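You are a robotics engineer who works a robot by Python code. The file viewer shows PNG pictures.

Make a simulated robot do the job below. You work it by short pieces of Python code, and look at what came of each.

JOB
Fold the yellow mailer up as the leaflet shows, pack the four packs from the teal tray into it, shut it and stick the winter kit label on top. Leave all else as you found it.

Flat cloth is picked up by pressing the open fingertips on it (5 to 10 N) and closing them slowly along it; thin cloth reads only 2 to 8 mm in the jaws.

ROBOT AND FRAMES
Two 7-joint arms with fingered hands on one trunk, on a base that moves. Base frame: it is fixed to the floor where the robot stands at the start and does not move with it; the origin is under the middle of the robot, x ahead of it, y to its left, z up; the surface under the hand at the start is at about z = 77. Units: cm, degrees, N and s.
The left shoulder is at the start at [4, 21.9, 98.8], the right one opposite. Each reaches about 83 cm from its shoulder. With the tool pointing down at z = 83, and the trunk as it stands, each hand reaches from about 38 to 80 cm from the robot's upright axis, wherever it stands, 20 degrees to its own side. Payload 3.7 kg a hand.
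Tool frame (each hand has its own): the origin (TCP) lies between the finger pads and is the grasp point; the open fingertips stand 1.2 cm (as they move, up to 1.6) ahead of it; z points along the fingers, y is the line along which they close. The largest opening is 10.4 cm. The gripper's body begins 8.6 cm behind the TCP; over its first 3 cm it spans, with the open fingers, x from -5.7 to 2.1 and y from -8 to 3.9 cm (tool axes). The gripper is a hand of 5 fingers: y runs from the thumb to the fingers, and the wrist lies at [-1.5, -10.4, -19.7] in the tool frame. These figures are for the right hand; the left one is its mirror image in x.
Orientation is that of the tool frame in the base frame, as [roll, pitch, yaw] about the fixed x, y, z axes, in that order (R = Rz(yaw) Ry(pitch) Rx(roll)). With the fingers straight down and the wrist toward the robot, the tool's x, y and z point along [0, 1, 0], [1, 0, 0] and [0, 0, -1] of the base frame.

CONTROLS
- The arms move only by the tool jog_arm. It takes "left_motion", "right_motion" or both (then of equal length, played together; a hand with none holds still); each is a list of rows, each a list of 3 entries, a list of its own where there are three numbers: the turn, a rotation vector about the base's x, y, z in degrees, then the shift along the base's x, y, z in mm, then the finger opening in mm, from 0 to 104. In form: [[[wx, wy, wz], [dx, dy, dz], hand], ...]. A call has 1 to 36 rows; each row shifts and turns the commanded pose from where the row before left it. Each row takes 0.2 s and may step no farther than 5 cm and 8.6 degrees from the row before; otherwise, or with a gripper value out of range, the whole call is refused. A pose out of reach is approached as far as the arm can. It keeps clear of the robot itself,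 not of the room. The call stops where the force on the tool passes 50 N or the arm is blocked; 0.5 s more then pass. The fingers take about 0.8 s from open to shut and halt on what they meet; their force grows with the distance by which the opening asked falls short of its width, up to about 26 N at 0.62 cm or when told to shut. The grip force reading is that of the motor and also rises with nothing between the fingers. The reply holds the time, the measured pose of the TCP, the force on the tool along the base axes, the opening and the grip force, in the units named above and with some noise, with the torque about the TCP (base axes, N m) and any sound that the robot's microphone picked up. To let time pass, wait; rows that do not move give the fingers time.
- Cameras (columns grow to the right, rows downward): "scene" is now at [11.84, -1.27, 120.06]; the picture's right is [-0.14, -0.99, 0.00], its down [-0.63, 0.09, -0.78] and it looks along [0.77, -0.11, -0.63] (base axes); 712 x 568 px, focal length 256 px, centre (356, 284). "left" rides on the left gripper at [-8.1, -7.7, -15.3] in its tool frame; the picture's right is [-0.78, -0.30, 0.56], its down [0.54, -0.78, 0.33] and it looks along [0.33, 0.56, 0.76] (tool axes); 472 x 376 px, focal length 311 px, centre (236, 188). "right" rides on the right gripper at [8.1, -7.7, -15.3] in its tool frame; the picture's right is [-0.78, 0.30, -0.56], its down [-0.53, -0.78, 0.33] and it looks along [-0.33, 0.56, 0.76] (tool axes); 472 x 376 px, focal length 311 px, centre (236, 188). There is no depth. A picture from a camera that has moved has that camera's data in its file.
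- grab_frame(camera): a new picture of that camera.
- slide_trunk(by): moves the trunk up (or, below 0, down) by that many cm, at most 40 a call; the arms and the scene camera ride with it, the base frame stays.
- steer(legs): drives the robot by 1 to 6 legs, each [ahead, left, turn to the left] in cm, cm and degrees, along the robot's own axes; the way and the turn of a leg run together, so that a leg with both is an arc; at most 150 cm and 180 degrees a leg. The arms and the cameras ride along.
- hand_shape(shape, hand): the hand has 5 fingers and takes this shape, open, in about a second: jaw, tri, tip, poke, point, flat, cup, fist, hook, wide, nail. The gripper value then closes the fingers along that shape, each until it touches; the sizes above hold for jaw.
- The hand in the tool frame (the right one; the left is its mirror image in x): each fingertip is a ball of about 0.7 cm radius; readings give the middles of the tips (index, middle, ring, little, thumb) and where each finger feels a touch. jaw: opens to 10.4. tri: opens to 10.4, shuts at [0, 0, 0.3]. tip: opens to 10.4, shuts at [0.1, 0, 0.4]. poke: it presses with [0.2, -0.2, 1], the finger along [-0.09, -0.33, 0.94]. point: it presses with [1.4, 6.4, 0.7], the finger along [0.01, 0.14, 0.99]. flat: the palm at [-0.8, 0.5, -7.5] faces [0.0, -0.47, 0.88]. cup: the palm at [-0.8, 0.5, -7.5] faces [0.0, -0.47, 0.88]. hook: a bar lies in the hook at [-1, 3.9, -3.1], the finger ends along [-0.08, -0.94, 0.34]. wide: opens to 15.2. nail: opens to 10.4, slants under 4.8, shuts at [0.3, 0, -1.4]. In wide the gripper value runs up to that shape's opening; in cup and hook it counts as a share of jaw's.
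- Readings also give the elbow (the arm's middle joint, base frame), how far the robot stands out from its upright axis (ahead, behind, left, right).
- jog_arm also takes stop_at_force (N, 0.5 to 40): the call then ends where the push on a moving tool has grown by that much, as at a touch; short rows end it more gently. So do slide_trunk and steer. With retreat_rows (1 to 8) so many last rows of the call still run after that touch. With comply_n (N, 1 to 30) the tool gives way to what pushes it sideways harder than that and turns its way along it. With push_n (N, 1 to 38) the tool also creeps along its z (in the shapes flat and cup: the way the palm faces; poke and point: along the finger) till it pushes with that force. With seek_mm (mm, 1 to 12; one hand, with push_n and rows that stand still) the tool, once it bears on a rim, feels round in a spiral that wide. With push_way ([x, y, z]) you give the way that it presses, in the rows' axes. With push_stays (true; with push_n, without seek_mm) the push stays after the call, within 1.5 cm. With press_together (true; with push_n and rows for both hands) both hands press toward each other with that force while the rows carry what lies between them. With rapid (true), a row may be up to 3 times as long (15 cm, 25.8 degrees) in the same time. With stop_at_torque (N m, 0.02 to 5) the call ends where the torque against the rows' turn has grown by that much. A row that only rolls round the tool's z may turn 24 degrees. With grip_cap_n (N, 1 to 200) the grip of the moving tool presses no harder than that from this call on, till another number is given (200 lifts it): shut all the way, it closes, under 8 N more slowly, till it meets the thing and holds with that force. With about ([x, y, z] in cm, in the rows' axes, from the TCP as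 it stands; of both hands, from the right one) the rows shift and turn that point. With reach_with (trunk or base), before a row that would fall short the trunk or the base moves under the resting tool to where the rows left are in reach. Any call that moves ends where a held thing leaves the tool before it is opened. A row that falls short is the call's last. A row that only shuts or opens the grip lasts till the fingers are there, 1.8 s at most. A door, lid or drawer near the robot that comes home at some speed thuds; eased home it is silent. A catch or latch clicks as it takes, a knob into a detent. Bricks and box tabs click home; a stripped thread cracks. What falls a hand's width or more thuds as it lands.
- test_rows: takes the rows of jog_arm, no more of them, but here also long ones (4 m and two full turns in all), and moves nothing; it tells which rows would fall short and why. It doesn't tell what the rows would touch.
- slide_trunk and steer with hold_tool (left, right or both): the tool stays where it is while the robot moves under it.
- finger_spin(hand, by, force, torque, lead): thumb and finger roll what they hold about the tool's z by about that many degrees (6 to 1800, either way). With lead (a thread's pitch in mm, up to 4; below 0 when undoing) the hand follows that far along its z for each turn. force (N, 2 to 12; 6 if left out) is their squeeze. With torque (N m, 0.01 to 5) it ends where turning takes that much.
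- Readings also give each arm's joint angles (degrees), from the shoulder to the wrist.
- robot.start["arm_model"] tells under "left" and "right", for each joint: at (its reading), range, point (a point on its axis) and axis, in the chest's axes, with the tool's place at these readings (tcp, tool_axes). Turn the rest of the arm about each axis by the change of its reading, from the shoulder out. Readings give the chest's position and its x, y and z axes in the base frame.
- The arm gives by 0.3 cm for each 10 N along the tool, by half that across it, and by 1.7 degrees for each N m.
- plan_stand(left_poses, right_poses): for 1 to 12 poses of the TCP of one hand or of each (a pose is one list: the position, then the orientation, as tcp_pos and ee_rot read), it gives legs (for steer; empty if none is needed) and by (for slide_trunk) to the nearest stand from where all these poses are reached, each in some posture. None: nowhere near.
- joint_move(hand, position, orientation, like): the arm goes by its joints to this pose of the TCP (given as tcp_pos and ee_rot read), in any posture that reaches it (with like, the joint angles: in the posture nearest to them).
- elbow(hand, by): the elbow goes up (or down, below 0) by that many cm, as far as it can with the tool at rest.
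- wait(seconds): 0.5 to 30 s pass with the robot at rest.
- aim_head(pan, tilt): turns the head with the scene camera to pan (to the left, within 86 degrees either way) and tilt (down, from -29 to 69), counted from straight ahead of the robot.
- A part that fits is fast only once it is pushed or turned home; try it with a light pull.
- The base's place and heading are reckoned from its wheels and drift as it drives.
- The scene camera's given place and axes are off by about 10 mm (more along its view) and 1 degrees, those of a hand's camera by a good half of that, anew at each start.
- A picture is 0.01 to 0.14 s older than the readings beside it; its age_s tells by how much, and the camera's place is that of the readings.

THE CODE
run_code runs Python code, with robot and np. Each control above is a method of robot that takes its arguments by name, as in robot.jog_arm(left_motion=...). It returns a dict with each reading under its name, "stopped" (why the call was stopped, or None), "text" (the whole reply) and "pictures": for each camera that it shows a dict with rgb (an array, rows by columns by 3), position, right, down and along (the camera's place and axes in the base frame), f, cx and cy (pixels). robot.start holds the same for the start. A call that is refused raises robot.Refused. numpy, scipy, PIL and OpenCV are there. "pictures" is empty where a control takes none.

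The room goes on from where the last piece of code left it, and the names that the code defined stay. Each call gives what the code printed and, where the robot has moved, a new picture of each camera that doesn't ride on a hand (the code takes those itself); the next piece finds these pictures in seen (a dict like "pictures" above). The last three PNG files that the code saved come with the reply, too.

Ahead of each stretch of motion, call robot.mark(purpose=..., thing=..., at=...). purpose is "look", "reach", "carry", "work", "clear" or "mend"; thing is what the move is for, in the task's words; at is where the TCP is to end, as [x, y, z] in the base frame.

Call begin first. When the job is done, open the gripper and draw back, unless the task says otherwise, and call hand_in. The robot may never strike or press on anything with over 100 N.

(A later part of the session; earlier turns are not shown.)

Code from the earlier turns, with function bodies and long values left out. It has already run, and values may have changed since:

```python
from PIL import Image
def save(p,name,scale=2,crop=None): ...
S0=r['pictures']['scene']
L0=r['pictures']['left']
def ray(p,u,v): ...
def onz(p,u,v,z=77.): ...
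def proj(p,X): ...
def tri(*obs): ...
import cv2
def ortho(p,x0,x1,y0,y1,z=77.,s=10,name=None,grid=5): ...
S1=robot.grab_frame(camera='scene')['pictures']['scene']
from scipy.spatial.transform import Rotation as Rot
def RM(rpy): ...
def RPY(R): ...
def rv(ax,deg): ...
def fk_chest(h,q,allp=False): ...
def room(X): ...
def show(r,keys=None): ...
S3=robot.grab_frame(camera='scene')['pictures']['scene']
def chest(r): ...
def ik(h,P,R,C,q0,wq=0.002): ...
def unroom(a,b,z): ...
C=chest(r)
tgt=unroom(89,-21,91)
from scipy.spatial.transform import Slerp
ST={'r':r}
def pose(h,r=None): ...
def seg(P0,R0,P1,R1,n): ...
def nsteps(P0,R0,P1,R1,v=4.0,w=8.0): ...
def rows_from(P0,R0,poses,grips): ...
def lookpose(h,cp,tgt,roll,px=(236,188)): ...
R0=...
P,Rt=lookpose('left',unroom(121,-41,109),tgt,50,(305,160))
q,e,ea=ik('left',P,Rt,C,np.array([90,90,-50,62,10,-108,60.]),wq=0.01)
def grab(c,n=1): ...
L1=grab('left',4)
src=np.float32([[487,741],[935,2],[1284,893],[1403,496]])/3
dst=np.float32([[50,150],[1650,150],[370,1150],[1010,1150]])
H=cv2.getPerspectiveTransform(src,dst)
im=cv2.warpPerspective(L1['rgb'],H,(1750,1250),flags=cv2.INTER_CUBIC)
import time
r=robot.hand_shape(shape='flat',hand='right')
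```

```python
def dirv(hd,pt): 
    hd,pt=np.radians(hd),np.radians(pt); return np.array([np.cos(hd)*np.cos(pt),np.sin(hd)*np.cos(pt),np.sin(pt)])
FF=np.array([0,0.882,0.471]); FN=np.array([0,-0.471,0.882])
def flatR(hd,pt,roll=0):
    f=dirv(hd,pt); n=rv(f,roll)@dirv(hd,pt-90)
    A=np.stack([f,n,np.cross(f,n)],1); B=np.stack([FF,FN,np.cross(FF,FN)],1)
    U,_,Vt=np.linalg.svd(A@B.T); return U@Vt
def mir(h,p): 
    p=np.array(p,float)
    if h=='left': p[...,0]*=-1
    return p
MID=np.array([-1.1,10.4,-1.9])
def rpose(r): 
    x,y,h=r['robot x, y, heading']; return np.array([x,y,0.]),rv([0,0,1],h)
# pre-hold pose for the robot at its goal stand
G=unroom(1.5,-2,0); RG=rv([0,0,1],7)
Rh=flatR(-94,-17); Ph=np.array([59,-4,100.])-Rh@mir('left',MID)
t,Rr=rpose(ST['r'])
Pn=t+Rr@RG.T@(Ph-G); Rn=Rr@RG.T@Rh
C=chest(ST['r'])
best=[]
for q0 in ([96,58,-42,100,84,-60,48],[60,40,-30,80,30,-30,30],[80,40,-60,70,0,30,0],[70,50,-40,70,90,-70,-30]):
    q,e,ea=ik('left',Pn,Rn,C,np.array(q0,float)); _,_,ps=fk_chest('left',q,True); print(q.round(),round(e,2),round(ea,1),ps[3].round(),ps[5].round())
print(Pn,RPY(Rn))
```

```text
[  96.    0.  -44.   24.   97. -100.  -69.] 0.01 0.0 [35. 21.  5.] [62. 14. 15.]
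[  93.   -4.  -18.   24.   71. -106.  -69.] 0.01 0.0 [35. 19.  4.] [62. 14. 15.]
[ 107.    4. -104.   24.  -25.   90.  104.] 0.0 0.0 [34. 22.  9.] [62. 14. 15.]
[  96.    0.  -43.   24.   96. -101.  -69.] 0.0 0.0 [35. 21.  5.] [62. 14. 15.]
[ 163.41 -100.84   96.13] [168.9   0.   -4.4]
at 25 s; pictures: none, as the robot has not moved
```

```python
DIM=dict(W=23.7,D=15.35,Hf=7.5,Hb=7.85,E=7.0,Hs=7.9,Sp=0.75,Hi=7.4,Li=14.1,LW=22.2,LD=15.1,WW=6.7,FW=21.4,FH=7.1)
def T_(R=np.eye(3),t=(0,0,0)):
    M=np.eye(4); M[:3,:3]=R; M[:3,3]=t; return M
def hinge(p,out,ang):
    # child frame: x along crease, y outward, z inside normal; fold by ang toward +z
    out=np.array(out,float); x=np.cross(out,[0,0,1]); return T_(np.stack([x,out,[0,0,1]],1)@rv([1,0,0],ang),p)
def boxframes(B,d=None):
    d=d or DIM; g=lambda k:B.get(k,0.)
    F={'base':T_(rv([0,0,1],B['yaw'])@rv([1,0,0],g('tx'))@rv([0,1,0],g('ty')),[B['x'],B['y'],B['z']])}
    F['front']=F['base']@hinge([0,-d['D']/2,0],[0,-1,0],g('front'))
    F['back']=F['base']@hinge([0,d['D']/2,0],[0,1,0],g('back'))
    F['lid']=F['back']@hinge([0,d['Hb'],0],[0,1,0],g('lid'))
    F['flap']=F['lid']@hinge([0,d['LD'],0],[0,1,0],g('flap'))
    for n,s in (('L',-1),('R',1)):
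        F['out'+n]=F['base']@hinge([s*d['W']/2,0,0],[s,0,0],g('out'+n))
        F['sp'+n]=F['out'+n]@hinge([0,d['Hs'],0],[0,1,0],g('sp'+n))
        F['in'+n]=F['sp'+n]@hinge([0,d['Sp'],0],[0,1,0],g('in'+n))
        F['eb'+n]=F['back']@hinge([s*(d['W']/2-0.15),0,0],[s,0,0],g('eb'+n))
        F['ef'+n]=F['front']@hinge([-s*(d['W']/2-0.15),0,0],[-s,0,0],g('ef'+n))
        F['w'+n]=F['lid']@hinge([s*d['LW']/2,0,0],[s,0,0],g('w'+n))
    return F
def boxpolys(d=None):
    d=d or DIM; rect=lambda w,h:[(-w/2,0),(w/2,0),(w/2,h),(-w/2,h)]
    Pl={'base':[(-d['W']/2,-d['D']/2),(d['W']/2,-d['D']/2),(d['W']/2,d['D']/2),(-d['W']/2,d['D']/2)],'front':rect(d['W']-.3,d['Hf']),'back':rect(d['W']-.3,d['Hb']),'lid':rect(d['LW'],d['LD'])}
    w,h=d['FW']/2,d['FH']; Pl['flap']=[(-w,0),(w,0),(w,h-2),(w-.6,h-.6),(w-2,h),(-w+2,h),(-w+.6,h-.6),(-w,h-2)]
    ear=[(0.2,0),(7.4,0),(7.2,4.6),(6.0,d['E']),(0.2,d['E'])]
    wing=[(0.2,0),(d['LD']-.5,0),(d['LD']-3.6,d['WW']),(6.4,d['WW']),(3.4,4.8),(1.3,2.8)]
    for n,s in (('L',-1),('R',1)):
        Pl['out'+n]=rect(d['D']-.1,d['Hs']); Pl['sp'+n]=rect(d['Li'],d['Sp']); Pl['in'+n]=rect(d['Li'],d['Hi'])
        Pl['eb'+n]=[(-s*a,b) for a,b in ear]; Pl['ef'+n]=[(s*a,b) for a,b in ear]; Pl['w'+n]=[(-s*a,b) for a,b in wing]
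    return {k:np.array(v,float) for k,v in Pl.items()}
def pt(F,k,x,y,z=0.): return (F[k]@np.array([x,y,z,1.]))[:3]
def polydist(poly,Q):
    a=poly; b=np.roll(poly,-1,0); e=b-a; q=Q[:,None,:2]-a[None]
    t=np.clip((q*e).sum(-1)/(e*e).sum(-1),0,1); dd=np.linalg.norm(q-t[...,None]*e,axis=-1).min(1)
    cr=e[None,:,0]*q[...,1]-e[None,:,1]*q[...,0]; ins=(cr>=0).all(1)|(cr<=0).all(1)
    return np.hypot(np.where(ins,0,dd),Q[:,2])
MCP=np.array([[0.45,3.0,-6.3],[-1.15,3.1,-6.1],[-2.8,2.9,-6.4],[-4.4,2.3,-7.0]])
FLAT=np.array([[1.05,9.35,-2.1],[-1.1,10.4,-1.9],[-3.3,9.6,-2.3],[-5.4,7.4,-3.3],[4.4,5.4,-4.5]])
def jaw(g): 
    o=np.array([[0.6,5.9,0.3],[-1.1,5.9,0.4],[-2.8,6,0],[-4.3,5.7,-1.9],[0,-6,0.2]]); c=np.array([[0.6,0.7,0.4],[-1.1,0.7,0.4],[-2.7,0.8,0],[-4.2,1,-1.2],[0,-0.8,0.3]])
    return c+(o-c)*g/104.
def handspheres(h,tips,straight=False):
    S=[([-1.5,-10.45,-19.7],4.6,'wrist'),([-1.5,-7.1,-15.3],3.9,'flange'),([-1.5,-4.5,-11.8],3.3,'cuff'),([8.4,-8.2,-16.0],3.0,'cam'),([4,-7.7,-15.7],1.2,'stalk')]
    for x in (0.2,-1.6,-3.6):
        S+=[([x,-1.8,-10.0],2.2,'palm'),([x,0.3,-8.9],2.0,'palm'),([x,2.0,-7.6],1.6,'palm')]
    for i,nm in enumerate(('idx','mid','ring','lit')):
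        m=MCP[i]; t=tips[i]; L=np.linalg.norm(t-m); L0=np.linalg.norm(FLAT[i]-m)
        u=(t-m)/L; nb=np.cross(u,[1,0,0]); nb/=np.linalg.norm(nb); bul=0 if straight else np.sqrt(max(L0**2-L**2,0)*3/16)
        for s in (0,.2,.4,.6,.8,1): S.append((m+(t-m)*s+nb*bul*4*s*(1-s),0.7+0.25*(1-s),nm+('tip' if s==1 else '')))
    m=np.array([0.8,-1.6,-8.3]); t=tips[4]
    for s,rr in ((0,1.6),(.2,1.5),(.4,1.25),(.6,1.0),(.8,.85),(1,.7)): S.append((m+(t-m)*s+(0 if straight else np.array([0,-0.9,0])*4*s*(1-s)),rr,'th'+('tip' if s==1 else '')))
    return mir(h,np.array([s[0] for s in S],float)),np.array([s[1] for s in S]),[s[2] for s in S]
def clear(h,P,R,tips,B,straight=False,top=4,skip=(),table=True):
    c,rad,nm=handspheres(h,tips,straight); Wc=c@R.T+P; F=boxframes(B); Pl=boxpolys(); out=[]
    for k in Pl:
        if k in skip: continue
        Q=(Wc-F[k][:3,3])@F[k][:3,:3]; dd=polydist(Pl[k],Q)-rad-0.08; i=dd.argmin(); out.append((round(float(dd[i]),1),k,nm[i]))
    if table:
        a=np.array([room(w)[0] for w in Wc]); dd=np.hypot(np.maximum(TE-a,0),np.maximum(Wc[:,2]-ZT,0))-rad; i=dd.argmin(); out.append((round(float(dd[i]),1),'table',nm[i]))
    return sorted(out)[:top]
TE=41.4; ZT=78.0
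def overlay(p,B,name,scale=2,crop=None,hands=(),only=None):
    im=np.asarray(p['rgb']).astype(np.uint8); x0,y0=(crop[:2] if crop else (0,0))
    if crop: im=im[crop[1]:crop[3],crop[0]:crop[2]]
    im=cv2.resize(im,None,fx=scale,fy=scale,interpolation=cv2.INTER_CUBIC)
    def pp(X): return tuple(np.clip((proj(p,X)-[x0,y0])*scale,-9000,9000).round().astype(int).tolist())
    fr=lambda X:(X-p['position'])@p['along']>0.5
    if B:
        F=boxframes(B)
        for k,pl in boxpolys().items():
            if only and k not in only: continue
            X=[pt(F,k,*a) for a in pl]
            for a,b in zip(X,X[1:]+X[:1]):
                if fr(a) and fr(b): cv2.line(im,pp(a),pp(b),(255,0,0),1,cv2.LINE_AA)
    for h,P,R,tips,st in hands:
        c,rad,nm=handspheres(h,tips,st)
        for X,rr in zip(c@R.T+P,rad):
            dz=(X-p['position'])@p['along']
            if dz>3: cv2.circle(im,pp(X),int(rr*p['f']/dz*scale),(0,255,255),1,cv2.LINE_AA)
    Image.fromarray(im).save(name)
B=dict(x=56.3,y=-11.55,z=78.1,yaw=86.8,lid=-4)
r0=robot.start
overlay(S0,B,'a.png',2,hands=[('right',*pose('right',r0),jaw(104),False),('left',*pose('left',r0),jaw(104),False)])
for hd in (-94,-85,-75):
  for tip in ([59.5,-7,78.9],[60,-5.5,78.9]):
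    Rh=flatR(hd,-17); Ph=np.array(tip)-Rh@mir('left',MID)
    print(hd,tip,[ (a,clear('left',Ph,Rh,FLAT,dict(B,back=a),True,1,skip=('base','outR','front','inR','spR','efR'),table=False)) for a in (110,120,130)])
```

```text
-94 [59.5, -7, 78.9] [(110, [(3.3, 'back', 'thtip')]), (120, [(2.5, 'back', 'thtip')]), (130, [(1.7, 'back', 'thtip')])]
-94 [60, -5.5, 78.9] [(110, [(3.7, 'back', 'thtip')]), (120, [(2.9, 'back', 'thtip')]), (130, [(2.0, 'back', 'thtip')])]
-85 [59.5, -7, 78.9] [(110, [(2.5, 'back', 'thtip')]), (120, [(1.8, 'back', 'thtip')]), (130, [(0.6, 'ebR', 'th')])]
-85 [60, -5.5, 78.9] [(110, [(2.9, 'back', 'thtip')]), (120, [(2.2, 'back', 'thtip')]), (130, [(1.0, 'ebR', 'th')])]
-75 [59.5, -7, 78.9] [(110, [(0.5, 'ebR', 'palm')]), (120, [(-0.5, 'ebR', 'palm')]), (130, [(-1.1, 'ebR', 'th')])]
-75 [60, -5.5, 78.9] [(110, [(1.2, 'ebR', 'palm')]), (120, [(0.4, 'ebR', 'palm')]), (130, [(-0.6, 'ebR', 'th')])]
at 25 s; pictures: a.png
```

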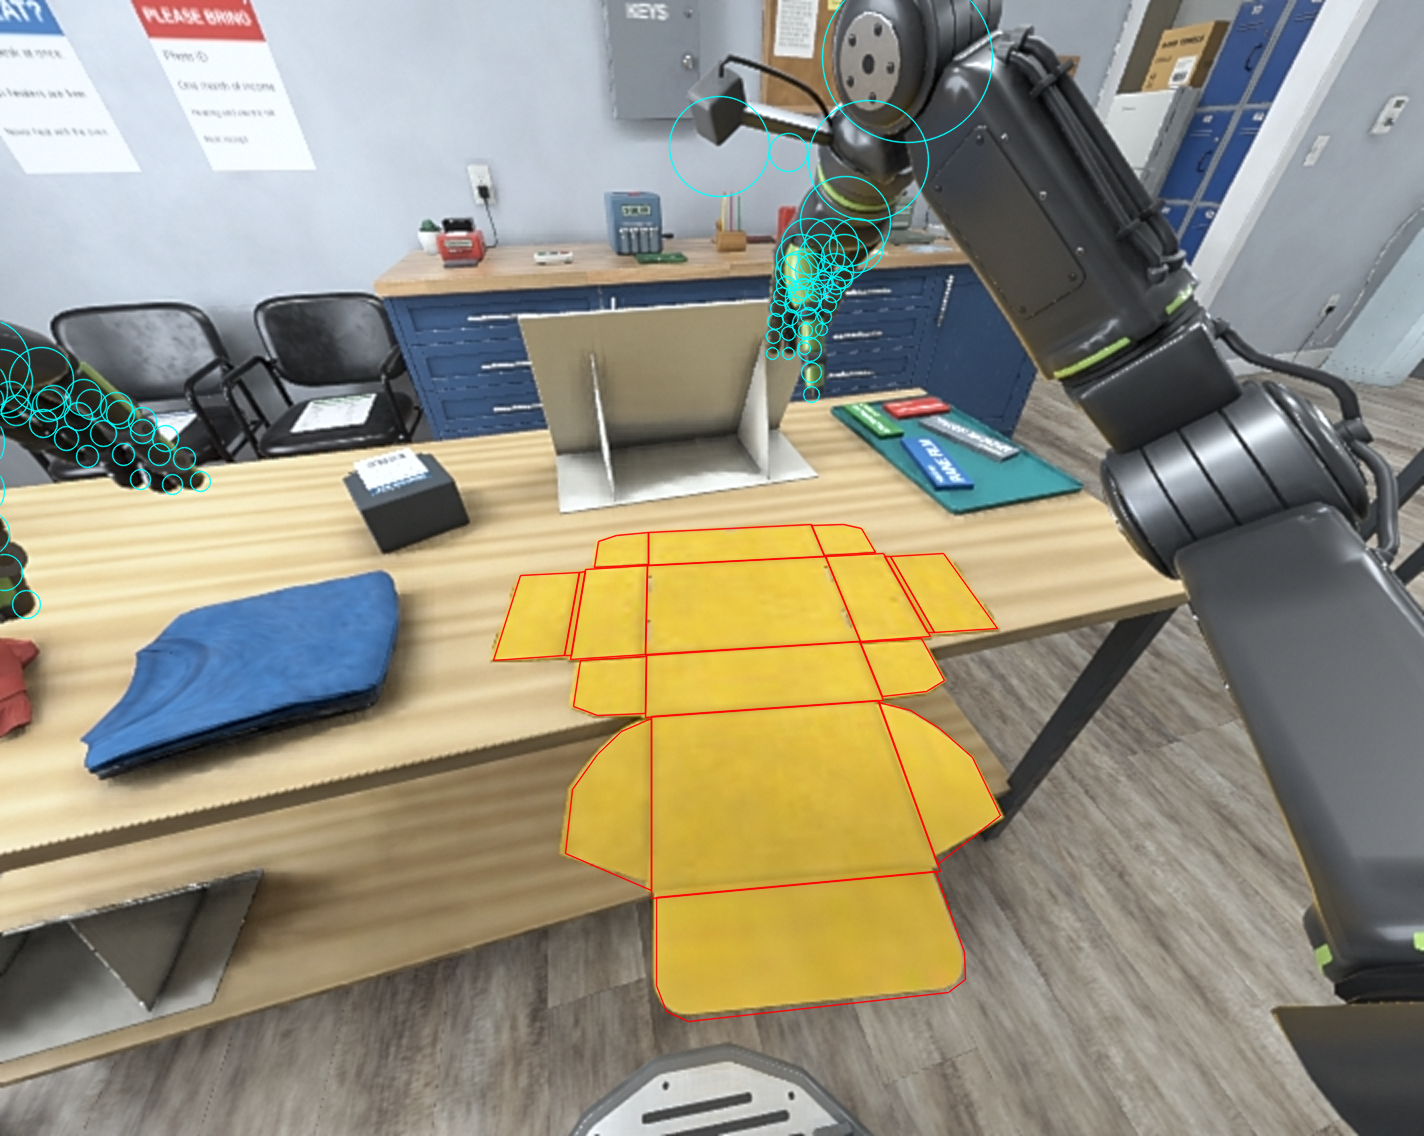

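```python
def totool(p,P,R,h):
    q=dict(p); q['position']=R.T@(p['position']-P)
    for k in ('right','down','along'): q[k]=R.T@p[k]
    if h=='left':
        for k in ('position','right','down','along'): q[k]=q[k]*[-1,1,1]
    return q
o=[(totool(S0,*pose('right',r0),'right'),717/2,107/2),(totool(S1,*pose('left',r0),'left'),972/2,238/2),
(totool(S3,np.array([63.25,-85.99,103.67]),RM([-179.8,0.1,95.4]),'left'),350/2,45/2),(totool(S3,np.array([86.71,-127.93,104.18]),RM([180,0,95.4]),'right'),1122/2,40/2)]
print('camera body',tri(*o))
Rh=flatR(-85,-17); Ph=np.array([58,-2,98.])-Rh@mir('left',MID)
t,Rr=rpose(ST['r']); Pn=t+Rr@RG.T@(Ph-G); Rn=Rr@RG.T@Rh
q,e,ea=ik('left',Pn,Rn,chest(ST['r']),np.array([90,15,-44,50,95,-95,-60.])); print(q,e,ea)
robot.mark(purpose='reach',thing='yellow mailer',at=list(Ph))
r=robot.joint_move(hand='left',position=list(Pn),orientation=list(RPY(Rn)),like=list(q)); ST['r']=r; show(r,['left'])
```

```text
camera body (array([  8.7 ,  -9.08, -17.64]), [0.04, 0.45, 0.4, 0.2])
[ 83.77  13.99 -43.99  57.54  97.46 -92.84 -47.78] 0.0002864689584854609 0.0009187576765928701
time: 28.8 | left_tcp_pos: [160.99, -98.99, 94.28] | left_ee_rot: [169.0, -0.2, 4.7] | left_ft_force: [1.1, 0.5, 0.3] | left_moment: [-0.01, -0.02, -0.01] | left_gripper_width: 0.0 | left_finger_force: 0.0 | left_joint angles: [81.5, 13.7, -40.4, 59.8, 94.3, -94.3, -47.0] | robot x, y, heading: [106.5, -108.14, 6.6] | chest position: [106.35, -108.18, 99.47]
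at 29 s; pictures: scene
```

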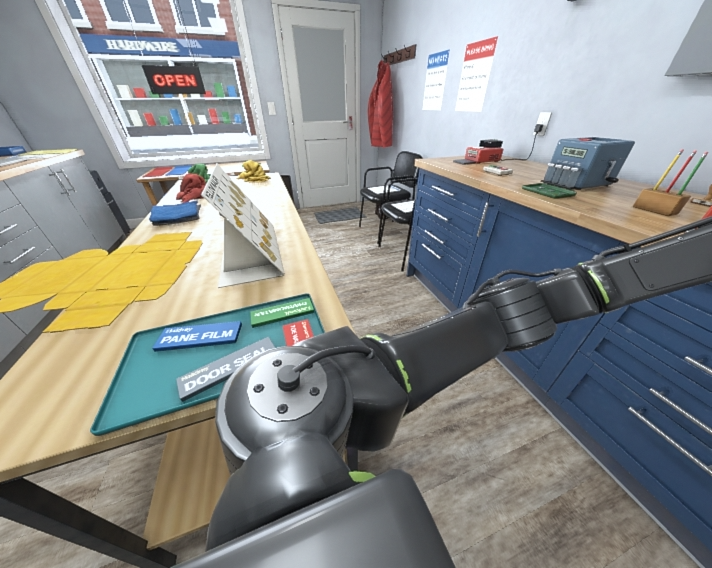

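```python
import inspect
_hs=handspheres
def handspheres(h,tips,straight=False):
    c,rad,nm=_hs(h,tips,straight); c[3]=mir(h,[8.7,-9.1,-17.6]); rad[3]=2.8; c[4]=mir(h,[4.3,-8.2,-16.7]); return c,rad,nm
S5=grab('scene',3)
robot.aim_head(pan=-10,tilt=48)
r=robot.steer(legs=[[-80,0,0.4],[0,35,0],[-8.5,30,0],[-2,53,0]]); ST['r']=r; show(r)
print(room(r['robot x, y, heading']))
S6=grab('scene',3); overlay(S6,B,'a.png',2)
```

```text
time: 41.3 | left_tcp_pos: [62.74, 7.42, 94.12] | left_ee_rot: [168.9, 0.0, 3.5] | left_ft_force: [-0.6, 0.2, 0.6] | left_moment: [0.03, 0.0, 0.0] | left_gripper_width: 0.0 | left_finger_force: 0.1 | left_joint angles: [81.5, 13.6, -40.4, 59.8, 94.3, -94.3, -47.0] | right_tcp_pos: [68.49, -10.75, 104.21] | right_ee_rot: [-179.8, -0.1, 95.5] | right_ft_force: [-0.9, -0.4, -1.1] | right_moment: [0.0, 0.03, -0.01] | right_gripper_width: 0.0 | right_finger_force: 0.0 | right_joint angles: [98.6, 23.7, -52.6, 73.5, 57.1, -104.0, 37.0] | robot x, y, heading: [7.8, -0.44, 5.6] | chest position: [8.1, -0.78, 99.25]
[ 7.69 -1.39]
at 41 s; pictures: scene, a.png
```

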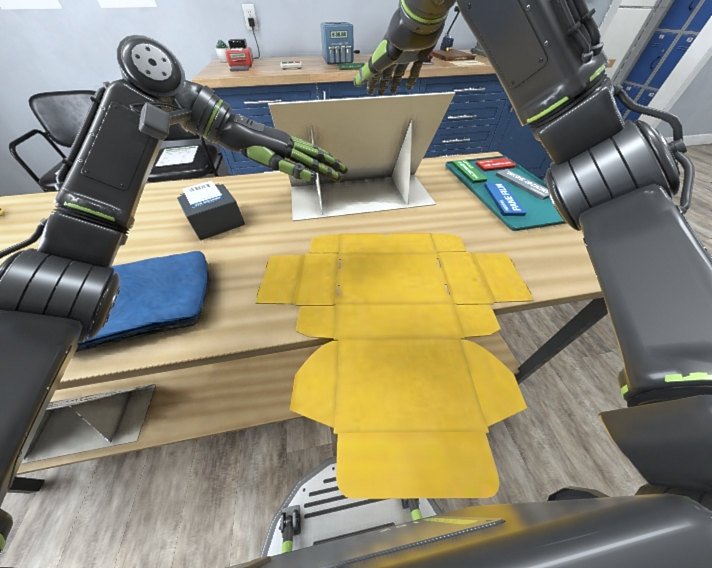

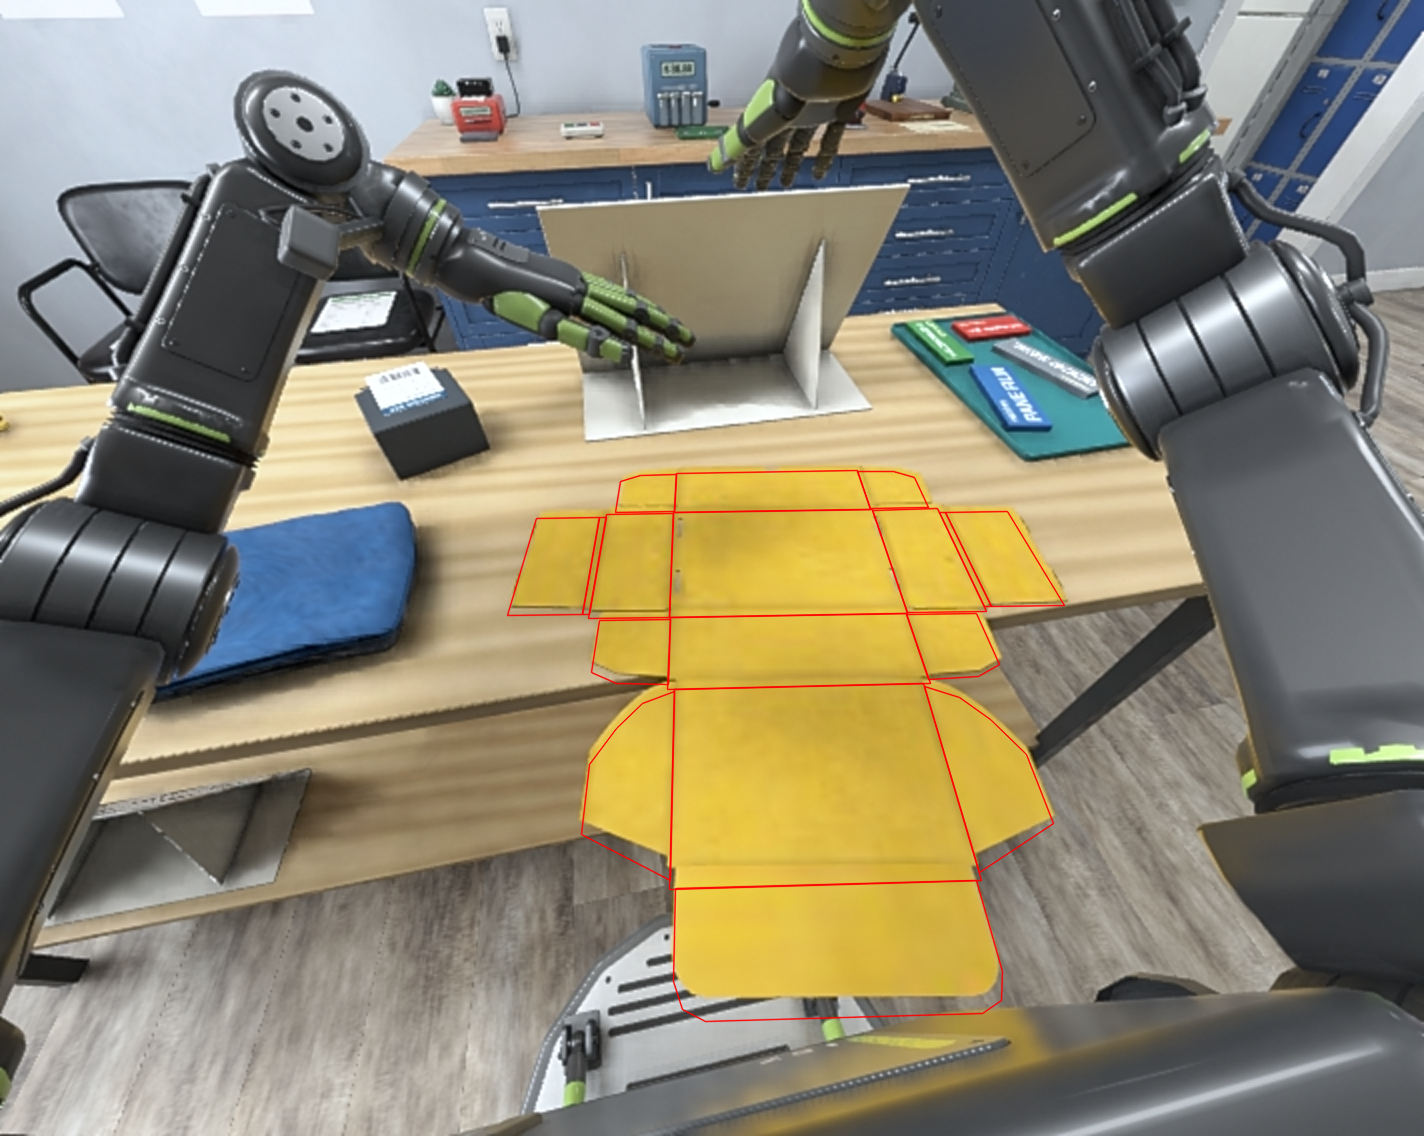

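```python
B['x']+=0.7
def liftpose(B,ang,wall='back',xo=None,rho=None,hd=None,pt_=None):
    F=boxframes(dict(B,**{wall:ang}))
    rho=rho if rho is not None else np.interp(ang,[0,10,40,130],[8.4,8.4,6.3,6.0])
    tip=pt(F,wall,xo,rho,-0.8)
    R=flatR(np.interp(ang,[0,60,120],[50,50,42]) if hd is None else hd,np.interp(ang,[0,45,90,125],[30,10,-8,-22]) if pt_ is None else pt_)
    return tip-R@MID,R
c0,Rc=chest(ST['r'])
for dz in (0,-8,8):
    C=(c0+[-5,0,dz],Rc); q=np.array([20,20,-20,100,40,-30,0.])
    print('dz',dz)
    for ang in (-25,0,20,45,70,90,110,125):
        P,R=liftpose(B,ang,xo=-5.5); q,e,ea=ik('right',P,R,C,q); _,_,ps=fk_chest('right',q,True)
        print(ang,q.round(),round(e,1),round(ea),'elb',(C[0]+Rc@ps[3]).round(),'wr',(C[0]+Rc@ps[5]).round(),clear('right',P,R,FLAT,dict(B,back=max(ang,0)),True,3) if dz==0 else '')
```

```text
dz 0
-25 [-23.  62. -29. 106.  26.  42.  11.] 0.0 0 elb [  7. -50.  84.] wr [ 25. -36.  66.] [(0.3, 'table', 'ringtip'), (3.5, 'back', 'midtip'), (3.5, 'lid', 'midtip')]
0 [-31.  67. -22. 114.  32.  41.   7.] 0.0 0 elb [  7. -52.  87.] wr [ 24. -36.  69.] [(-0.0, 'lid', 'midtip'), (0.2, 'back', 'midtip'), (1.4, 'table', 'ringtip')]
20 [-53.  74.   4. 125.  36.  28.  10.] 0.0 0 elb [  6. -53.  92.] wr [ 24. -37.  76.] [(-0.1, 'back', 'ringtip'), (0.0, 'lid', 'midtip'), (0.9, 'table', 'littip')]
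45 [-65.  71.  31. 132. -10.  12.  66.] 0.0 0 elb [  4. -53.  94.] wr [ 27. -38.  83.] [(-0.7, 'back', 'ringtip'), (0.1, 'ebL', 'lit'), (1.0, 'lid', 'midtip')]
70 [-65.  72.  46. 137. -82.  19. 149.] 0.0 0 elb [  5. -53.  95.] wr [ 29. -37.  90.] [(-0.5, 'back', 'ringtip'), (-0.4, 'ebL', 'lit'), (0.9, 'lid', 'ring')]
90 [-37.  70.  33. 138. -98.  42. 171.] 0.0 0 elb [  7. -53.  90.] wr [ 31. -35.  94.] [(-0.5, 'back', 'ringtip'), (-0.2, 'ebL', 'lit'), (0.5, 'lid', 'lit')]
110 [   7.   37.   19.  136. -111.   94.  171.] 0.0 0 elb [ 16. -41.  75.] wr [ 33. -34.  97.] [(-0.7, 'back', 'ringtip'), (0.0, 'lid', 'littip'), (0.1, 'ebL', 'littip')]
125 [  18.   29.   16.  133. -119.  109.  171.] 0.0 0 elb [ 21. -37.  74.] wr [ 35. -32.  99.] [(-0.6, 'back', 'ringtip'), (0.1, 'lid', 'littip'), (0.3, 'wL', 'littip')]
dz -8
-25 [-23.   3.  32. 121. 106. -70. -79.] 0.0 0 elb [ -2. -26.  62.] wr [ 25. -36.  66.] 
0 [-25.   4.  34. 128. 106. -69. -73.] 0.0 0 elb [ -3. -26.  62.] wr [ 24. -36.  69.] 
20 [-24.  12.  37. 137.  98. -68. -55.] 0.0 0 elb [ -1. -31.  62.] wr [ 24. -37.  76.] 
45 [-16.  27.  38. 140.  91. -71. -33.] 0.0 0 elb [  4. -38.  64.] wr [ 27. -38.  83.] 
70 [ -7.  41.  35. 140.  87. -76. -15.] 0.0 0 elb [ 10. -44.  68.] wr [ 29. -37.  90.] 
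90 [  3.  53.  27. 139.  85. -79.  -2.] 0.0 0 elb [ 14. -48.  73.] wr [ 31. -35.  94.] 
110 [ 18.  62.  13. 135.  85. -82.   7.] 0.0 0 elb [ 18. -50.  78.] wr [ 33. -34.  97.] 
125 [ 32.  62.  -0. 131.  84. -89.  10.] 0.0 0 elb [ 21. -49.  80.] wr [ 35. -32.  99.] 
dz 8
-25 [-13.  53. -40.  87.  19.  51.  14.] 0.0 0 elb [  8. -47.  87.] wr [ 25. -36.  66.] 
0 [-19.  58. -36.  97.  23.  48.  11.] 0.0 0 elb [  7. -49.  90.] wr [ 24. -36.  69.] 
20 [-27.  68. -28. 111.  32.  35.   8.] 0.0 0 elb [  8. -52.  95.] wr [ 24. -37.  76.] 
45 [-36.  81. -15. 121.  47.  22.   3.] 0.0 0 elb [ 11. -54. 102.] wr [ 27. -38.  83.] 
70 [-24.  98. -24. 128.  81.  17. -17.] 0.0 0 elb [ 15. -53. 110.] wr [ 29. -37.  90.] 
90 [-33. 115. -15. 132. 109.  21. -29.] 0.0 0 elb [ 20. -50. 117.] wr [ 31. -35.  94.] 
110 [-35. 129. -11. 132. 123.  21. -27.] 0.0 0 elb [ 24. -46. 122.] wr [ 33. -34.  97.] 
125 [-35. 137.  -8. 131. 129.  17. -24.] 0.0 0 elb [ 26. -43. 125.] wr [ 35. -32.  99.]
at 41 s; pictures: none, as the robot has not moved
```

```python
robot.mark(purpose='reach',thing='yellow mailer',at=[58,7,108])
r=robot.steer(legs=[[-5,0,0]])
r=robot.slide_trunk(by=13); ST['r']=r; show(r)
S7=grab('scene',3); overlay(S7,B,'a.png',2)
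from scipy.interpolate import CubicSpline
def spline(ways,n):
    # ways: list of (P,R); returns n poses, evenly by path cost, through the waypoints
    Ps=np.array([w[0] for w in ways]); Rs=Rot.from_matrix(np.array([w[1] for w in ways]))
    d=[max(np.linalg.norm(Ps[i+1]-Ps[i])/4.,np.degrees((Rs[i+1]*Rs[i].inv()).magnitude())/8.,1e-3) for i in range(len(ways)-1)]
    t=np.concatenate([[0],np.cumsum(d)])
    from scipy.interpolate import PchipInterpolator
    ts=np.linspace(0,t[-1],n+1)[1:]; ts[-1]=t[-1]
    PP=PchipInterpolator(t,Ps)(ts) if len(ways)>2 else Ps[0]+np.outer(ts/t[-1],Ps[1]-Ps[0])
    return list(zip(PP,Slerp(t,Rs)(ts).as_matrix()))
def cost(ways,v=4.,w=8.):
    return sum(max(np.linalg.norm(b[0]-a[0])/v,np.degrees(Rot.from_matrix(b[1]@a[1].T).magnitude())/w) for a,b in zip(ways,ways[1:]))
GR={'left':0.,'right':0.}
def plan(left=None,right=None,n=None,v=3.8,w=7.8,gl=None,gr=None,start=None):
    W={h:[(start or {}).get(h) or pose(h)]+list(x) for h,x in (('left',left),('right',right)) if x is not None}
    n=n or max(1,int(np.ceil(max(cost(x,v,w) for x in W.values()))))
    out={}; ps={}
    for h,x in W.items():
        g=gl if h=='left' else gr
        gs=[GR[h]]*n if g is None else (list(np.interp(np.linspace(0,1,n),np.linspace(0,1,len(g)),g)) if np.ndim(g) else [g]*n)
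        ps[h]=spline(x,n); out[h+'_motion']=rows_from(*x[0],ps[h],gs)
    return out,ps
def test(m): 
    t=robot.test_rows(**m)['text']; print('TEST',len(list(m.values())[0]),t[:420])
def run(m,keys=None,quiet=False,**kw):
    n=len(list(m.values())[0])
    for i in range(0,n,36):
        mm={k:v[i:i+36] for k,v in m.items()}
        r=robot.jog_arm(**mm,**kw); ST['r']=r
        for k,v in mm.items(): GR[k.split('_')[0]]=v[-1][2]
        if r['stopped']: break
    if not quiet or r['stopped']: show(r,keys or [k.split('_')[0] for k in m])
    return r
def tipP(h,tip,R,loc=MID): return (np.array(tip,float)-R@mir(h,loc),R)
def liftpose(B,ang,wall='back',xo=-3.5):
    Bb=dict(B,**{wall:ang}); F=boxframes(Bb)
    rho=np.interp(ang,[0,10,40,130],[8.4,8.4,6.2,6.0])
    R=flatR(np.interp(ang,[0,60,120],[48,48,38]),np.interp(ang,[0,45,90,125],[30,12,-6,-22]))
    P=pt(F,wall,xo,rho,-0.8)-R@MID
    if ang>=0:
        d=((FLAT@R.T+P-F[wall][:3,3])@F[wall][:3,2]).max()+0.8; P=P-F[wall][:3,2]*d
    return P,R
Lw=[tipP('left',[60.3,-6,82],flatR(-86,-17))]
Rw=[tipP('right',[46,-38,98],flatR(15,0)),tipP('right',[39,-36,80],flatR(25,22)),tipP('right',[38.5,-31,73.5],flatR(33,28)),tipP('right',[40,-15,74],flatR(48,30))]
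m,ps=plan(left=Lw,right=Rw); test(m)
for P,R in ps['right'][::2]: print((P+R@MID).round(),clear('right',P,R,FLAT,B,True,2))
m2,_=plan(right=Rw+[liftpose(B,a) for a in (0,20,45,70,90,110,125)],n=36); test(m2)
```

```text
time: 45.0 | left_tcp_pos: [57.87, 7.15, 107.05] | left_ee_rot: [168.9, 0.0, 3.6] | left_ft_force: [-0.2, 0.5, -0.4] | left_moment: [0.02, 0.01, 0.01] | left_gripper_width: 0.0 | left_finger_force: 0.0 | left_joint angles: [81.3, 13.7, -40.2, 60.1, 94.1, -94.4, -47.0] | right_tcp_pos: [63.41, -11.18, 117.17] | right_ee_rot: [-179.8, 0.0, 95.6] | right_ft_force: [-0.3, 0.1, -0.3] | right_moment: [0.04, -0.01, 0.0] | right_gripper_width: 0.0 | right_finger_force: 0.0 | right_joint angles: [98.2, 23.9, -52.3, 74.1, 57.0, -104.3, 37.1] | robot x, y, heading: [2.06, -1.19, 5.4] | chest position: [3.16, -1.04, 112.36]
TEST 24 every row is in reach
left fingertips at the last pose, as now bent (base frame): [[58.0, -5.1, 82.1], [60.3, -6.2, 82.3], [62.3, -5.1, 82.5], [64.4, -2.7, 83.4], [54.7, -1.2, 84.0]]
right fingertips at the last pose, as now bent (base frame): [[37.5, -14.1, 73.9], [39.9, -14.9, 74.4], [40.9, -16.9, 73.9], [41.2, -20.0, 72.4], [32.7, -15.1, 71.7]]
[ 71. -15. 118.] [(39.4, 'front', 'midtip'), (39.6, 'table', 'midtip')]
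[ 65. -22. 116.] [(37.2, 'base', 'midtip'), (37.2, 'front', 'midtip')]
[ 60. -28. 113.] [(34.3, 'outL', 'midtip'), (34.4, 'base', 'idxtip')]
[ 55. -33. 109.] [(30.5, 'inL', 'idxtip'), (30.5, 'outL', 'idxtip')]
[ 51. -36. 105.] [(26.2, 'inL', 'idxtip'), (26.4, 'spL', 'idxtip')]
[ 48. -38. 101.] [(21.7, 'inL', 'idxtip'), (21.7, 'table', 'idxtip')]
[ 45. -38.  96.] [(16.9, 'table', 'idxtip'), (17.2, 'inL', 'ringtip')]
[ 42. -37.  89.] [(11.2, 'table', 'ringtip'), (11.2, 'wL', 'thtip')]
[ 40. -36.  82.] [(5.3, 'wL', 'thtip'), (6.9, 'ebL', 'idxtip')]
[ 39. -34.  75.] [(5.0, 'wL', 'idxtip'), (5.5, 'ebL', 'midtip')]
[ 39. -28.  74.] [(4.0, 'wL', 'midtip'), (4.5, 'ebL', 'midtip')]
[ 39. -20.  74.] [(3.2, 'table', 'ringtip'), (3.4, 'lid', 'midtip')]
TEST 36 every row is in reach
right fingertips at the last pose, as now bent (base frame): [[49.3, -13.3, 84.5], [51.5, -14.5, 84.0], [52.1, -16.7, 84.4], [51.5, -20.1, 85.1], [44.2, -13.6, 86.3]]
at 45 s; pictures: scene, a.png
```

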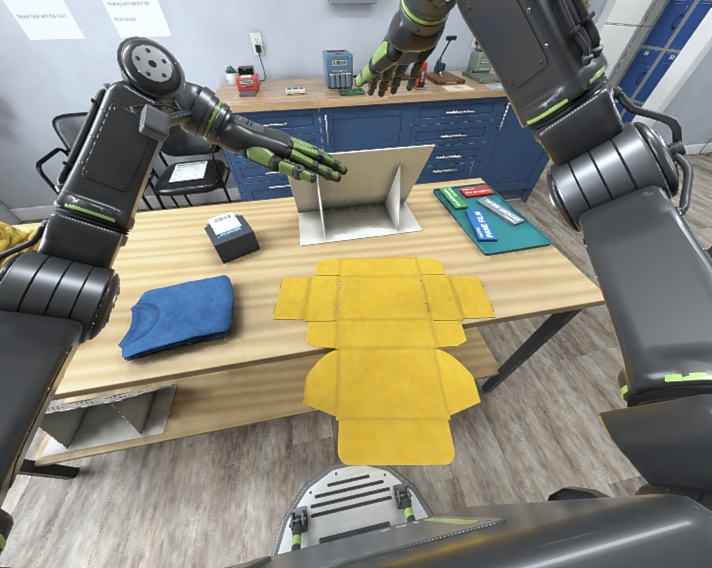

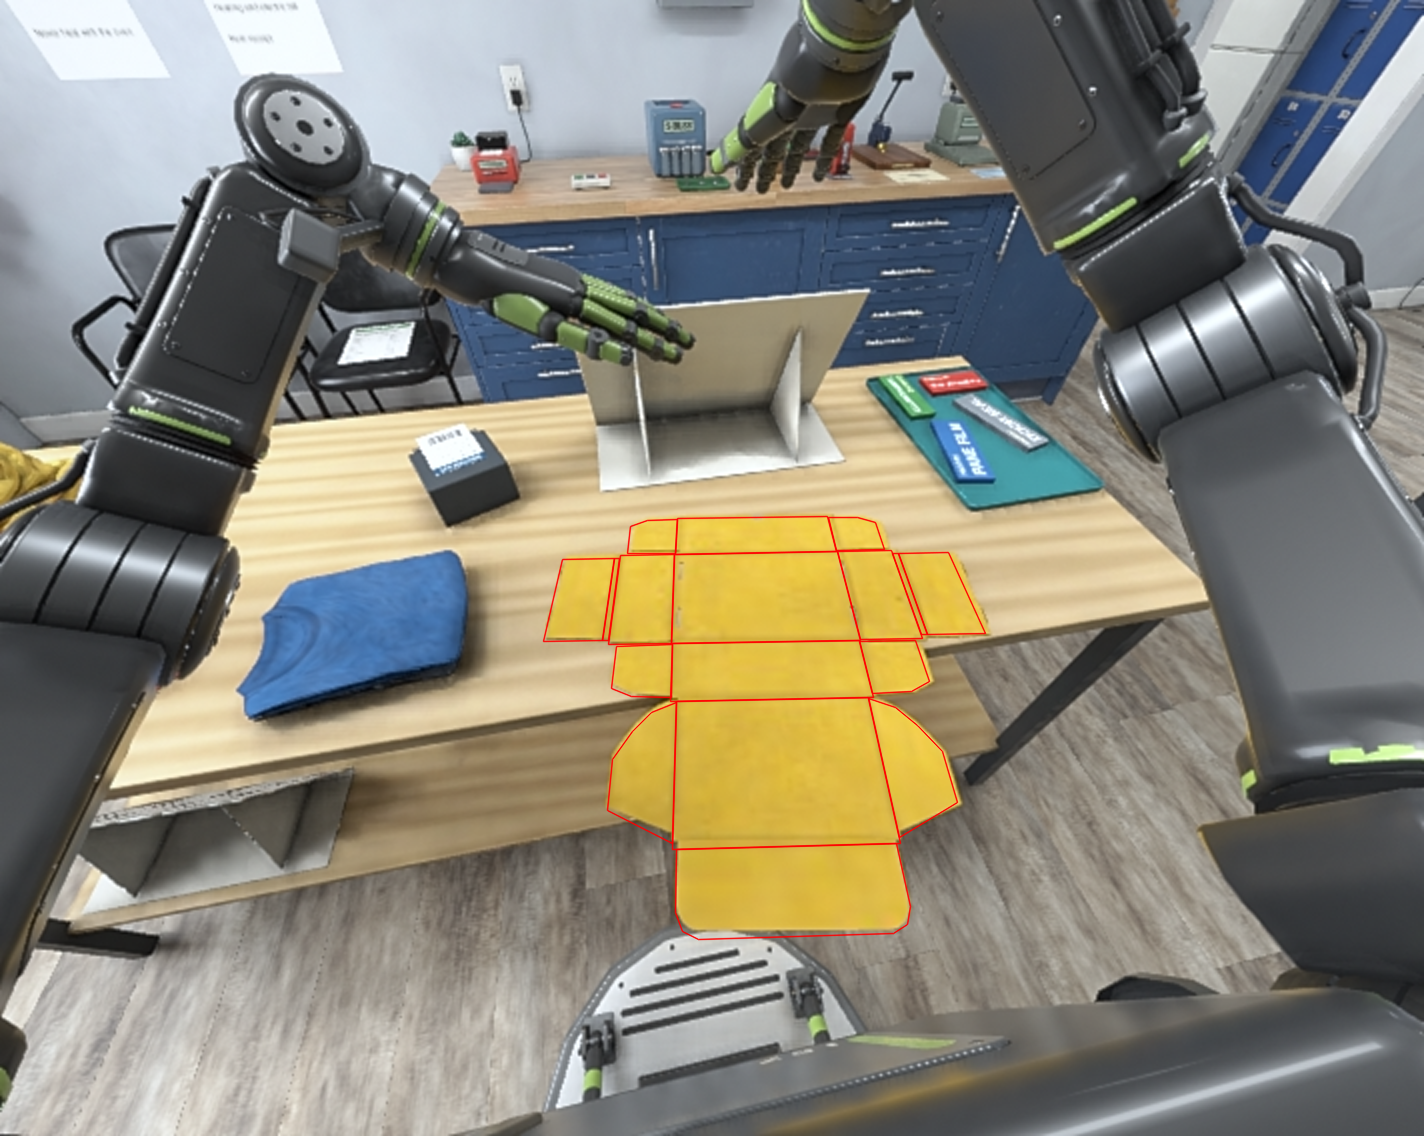

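```python
robot.mark(purpose='reach',thing='yellow mailer',at=list(Rw[-1][0]))
r=run(m)
L2=grab('left',2); R2=grab('right',2)
overlay(L2,B,'a.png',2); overlay(R2,B,'b.png',2)
```

```text
Traceback (most recent call last):
  File "code19", line 3, in <module>
    r=run(m)
  File "code18", line 34, in run
    r=robot.jog_arm(**mm,**kw); ST['r']=r
Refused: row 1 steps farther than a row can; nothing moved
at 45 s; pictures: scene
```

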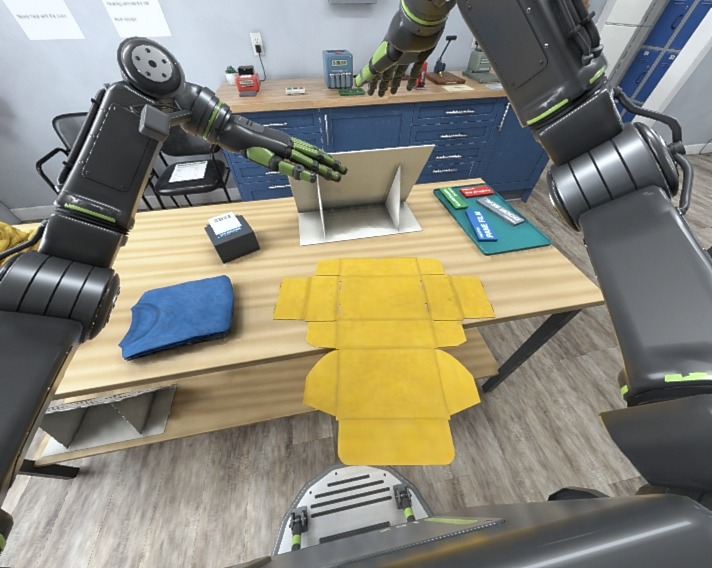

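```python
_plan=plan
def plan(**kw):
    while True:
        m,ps=_plan(**kw)
        if all(np.linalg.norm(x[0])<8.5 and np.linalg.norm(x[1])<48 for v in m.values() for x in v): return m,ps
        kw['n']=len(list(m.values())[0])+1
m,ps=plan(left=Lw,right=Rw); test(m)
r=run(m)
L2=grab('left',2); R2=grab('right',2)
overlay(L2,B,'a.png',2); overlay(R2,B,'b.png',2)
```

```text
TEST 26 every row is in reach
left fingertips at the last pose, as now bent (base frame): [[57.8, -5.1, 82.1], [60.1, -6.3, 82.2], [62.1, -5.2, 82.5], [64.2, -2.7, 83.3], [54.5, -1.2, 83.9]]
right fingertips at the last pose, as now bent (base frame): [[37.5, -14.1, 73.9], [39.9, -14.8, 74.4], [40.9, -16.9, 73.9], [41.2, -20.0, 72.3], [32.7, -15.0, 71.7]]
time: 51.8 | left_tcp_pos: [58.26, 3.71, 78.26] | left_ee_rot: [169.0, 0.0, 3.9] | left_ft_force: [-0.7, 0.3, 0.3] | left_moment: [0.0, -0.02, -0.02] | left_gripper_width: 0.0 | left_finger_force: 0.1 | left_joint angles: [55.7, 9.6, -46.3, 51.9, 85.8, -73.3, -70.1] | right_tcp_pos: [36.43, -17.12, 64.64] | right_ee_rot: [121.9, -0.2, 137.8] | right_ft_force: [0.7, -0.4, -0.2] | right_moment: [-0.02, 0.01, -0.02] | right_gripper_width: 0.0 | right_finger_force: 0.0 | right_joint angles: [33.6, 50.4, -120.0, 79.4, 69.3, 78.5, -16.7] | left joints allow a turn about the tool's z of: [20.0, -170.0] | right joints allow a turn about the tool's z of: [130.0, -130.0] | robot x, y, heading: [2.06, -1.19, 5.4] | chest position: [3.03, -1.08, 112.21]
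at 52 s; pictures: scene, a.png, b.png
```

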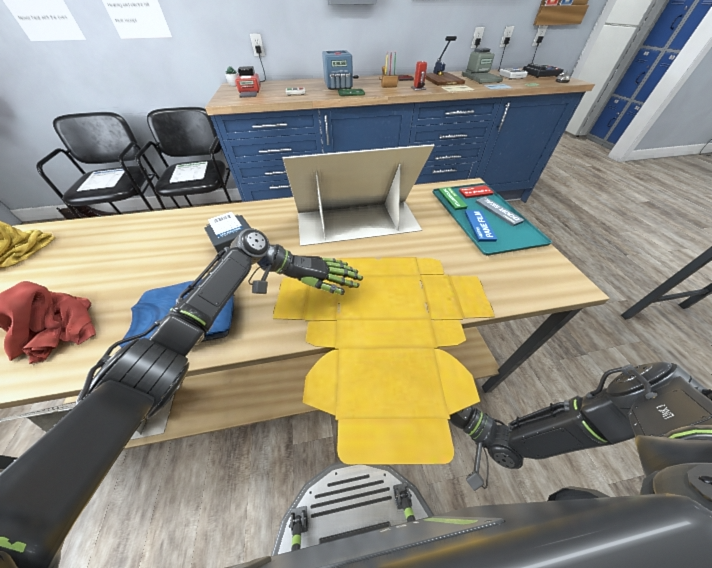

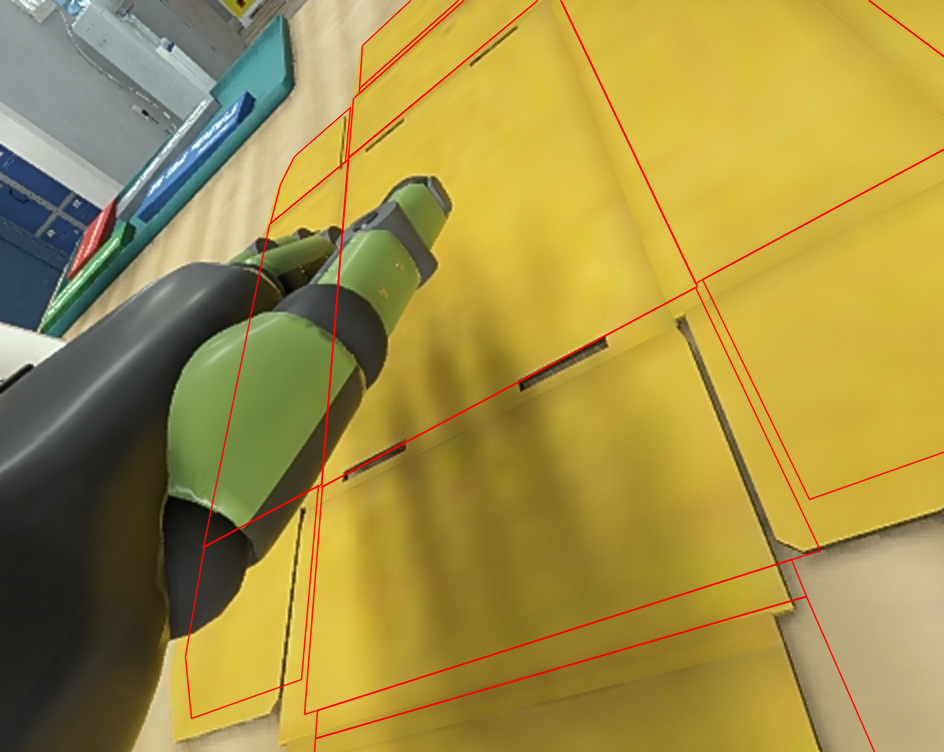

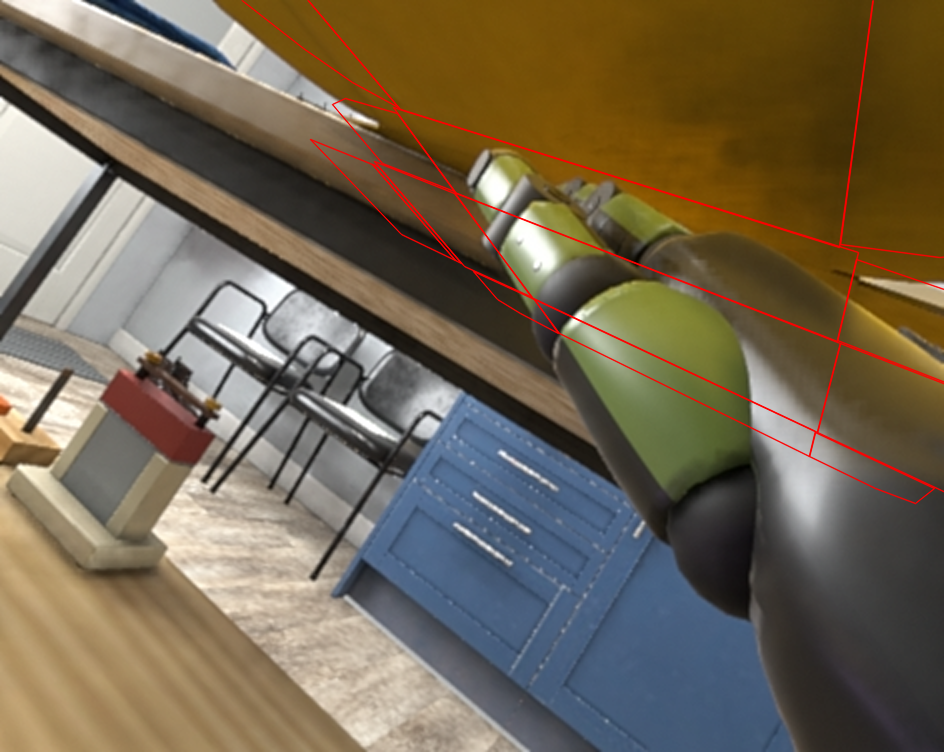

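```python
def tips(h,r=None):
    r=r or ST['r']; P,R=pose(h,r); return np.array(r[h+'_fingertips'])@R.T+P
Z=[0,0,0]
robot.mark(purpose='work',thing='yellow mailer',at=[58.3,3.7,74.2])
r=run({'left_motion':[[Z,[0,0,-26],0]]})
r=run({'left_motion':[[Z,[0,0,-3],0]]*9},stop_at_force=3)
print(tips('left'))
```

```text
time: 52.5 | left_tcp_pos: [58.38, 3.77, 75.7] | left_ee_rot: [169.0, 0.0, 3.9] | left_ft_force: [-0.2, -0.8, 0.0] | left_moment: [-0.02, -0.01, -0.05] | left_gripper_width: 0.0 | left_finger_force: 0.1 | left_joint angles: [54.6, 8.0, -46.1, 47.3, 85.7, -71.8, -74.3] | left joints allow a turn about the tool's z of: [20.0, -160.0] | robot x, y, heading: [2.06, -1.19, 5.4] | chest position: [3.05, -1.09, 112.2]
STOPPED: stopped in row 9 (left hand): the force on the tool changed by as much as was asked; the commanded pose now lies on the row's line, as far along as the tool got | time: 54.7 | left_tcp_pos: [58.4, 3.65, 73.9] | left_ee_rot: [168.6, -0.2, 3.8] | left_ft_force: [1.0, 0.0, 1.3] | left_moment: [-0.11, -0.02, -0.02] | left_gripper_width: 0.0 | left_finger_force: 0.2 | left_touch: [-, [1.16, 10.52, -1.43], -, -, -] | left_joint angles: [53.9, 6.6, -45.4, 43.3, 86.0, -70.8, -78.2] | left joints allow a turn about the tool's z of: [10.0, -160.0] | robot x, y, heading: [2.05, -1.19, 5.4] | chest position: [3.02, -1.08, 112.2] | stopped in row 9 (left hand): the force on the tool changed by as much as was asked; the commanded pose now lies on the row's line, as far along as the tool got
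[[57.79 -5.31 78.04]
 [60.17 -6.13 77.98]
 [62.24 -5.08 78.2 ]
 [64.33 -2.72 79.09]
 [54.62 -1.19 79.58]]
at 55 s; pictures: scene
```

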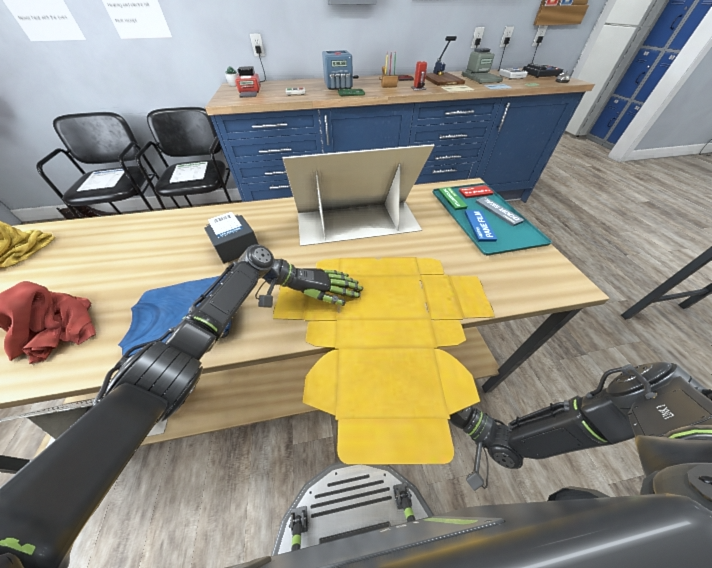

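```python
r=run({'left_motion':[[Z,Z,0]]*5},push_n=14,push_way=[0,0,-1],push_stays=True)
print(tips('left'))
L3=grab('left',4); S8=grab('scene',4); rL3=r
def gridsave(p,name,scale=3,crop=None,step=20):
    im=np.asarray(p['rgb']).astype(np.uint8); x0,y0,x1,y1=crop or (0,0,im.shape[1],im.shape[0])
    im=cv2.resize(im[y0:y1,x0:x1],None,fx=scale,fy=scale,interpolation=cv2.INTER_CUBIC); Image.fromarray(im).save(name)
gridsave(L3,'a.png',3); gridsave(L2,'b.png',3); gridsave(S8,'c.png',5,(240,230,520,480))
```

```text
time: 56.2 | left_tcp_pos: [58.45, 3.75, 73.12] | left_ee_rot: [167.2, -0.5, 3.9] | left_ft_force: [-0.8, 2.8, 8.4] | left_mean force: [-0.22, 2.35, 6.63] | left_still pressing with: 14 | left_moment: [-0.97, -0.23, 0.03] | left_gripper_width: 9.62 | left_finger_force: 0.1 | left_touch: [-, [0.98, 10.82, -1.89], [3.15, 9.76, -2.05], -, -] | left_joint angles: [53.4, 6.0, -44.5, 41.1, 86.8, -70.1, -81.2] | left joints allow a turn about the tool's z of: [10.0, -150.0] | robot x, y, heading: [2.05, -1.18, 5.4] | chest position: [2.94, -1.13, 112.28]
[[57.73 -5.32 78.19]
 [60.04 -6.27 77.75]
 [62.21 -5.09 77.83]
 [64.35 -2.49 78.5 ]
 [54.64 -0.95 78.89]]
at 56 s; pictures: scene, a.png, b.png, c.png
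```

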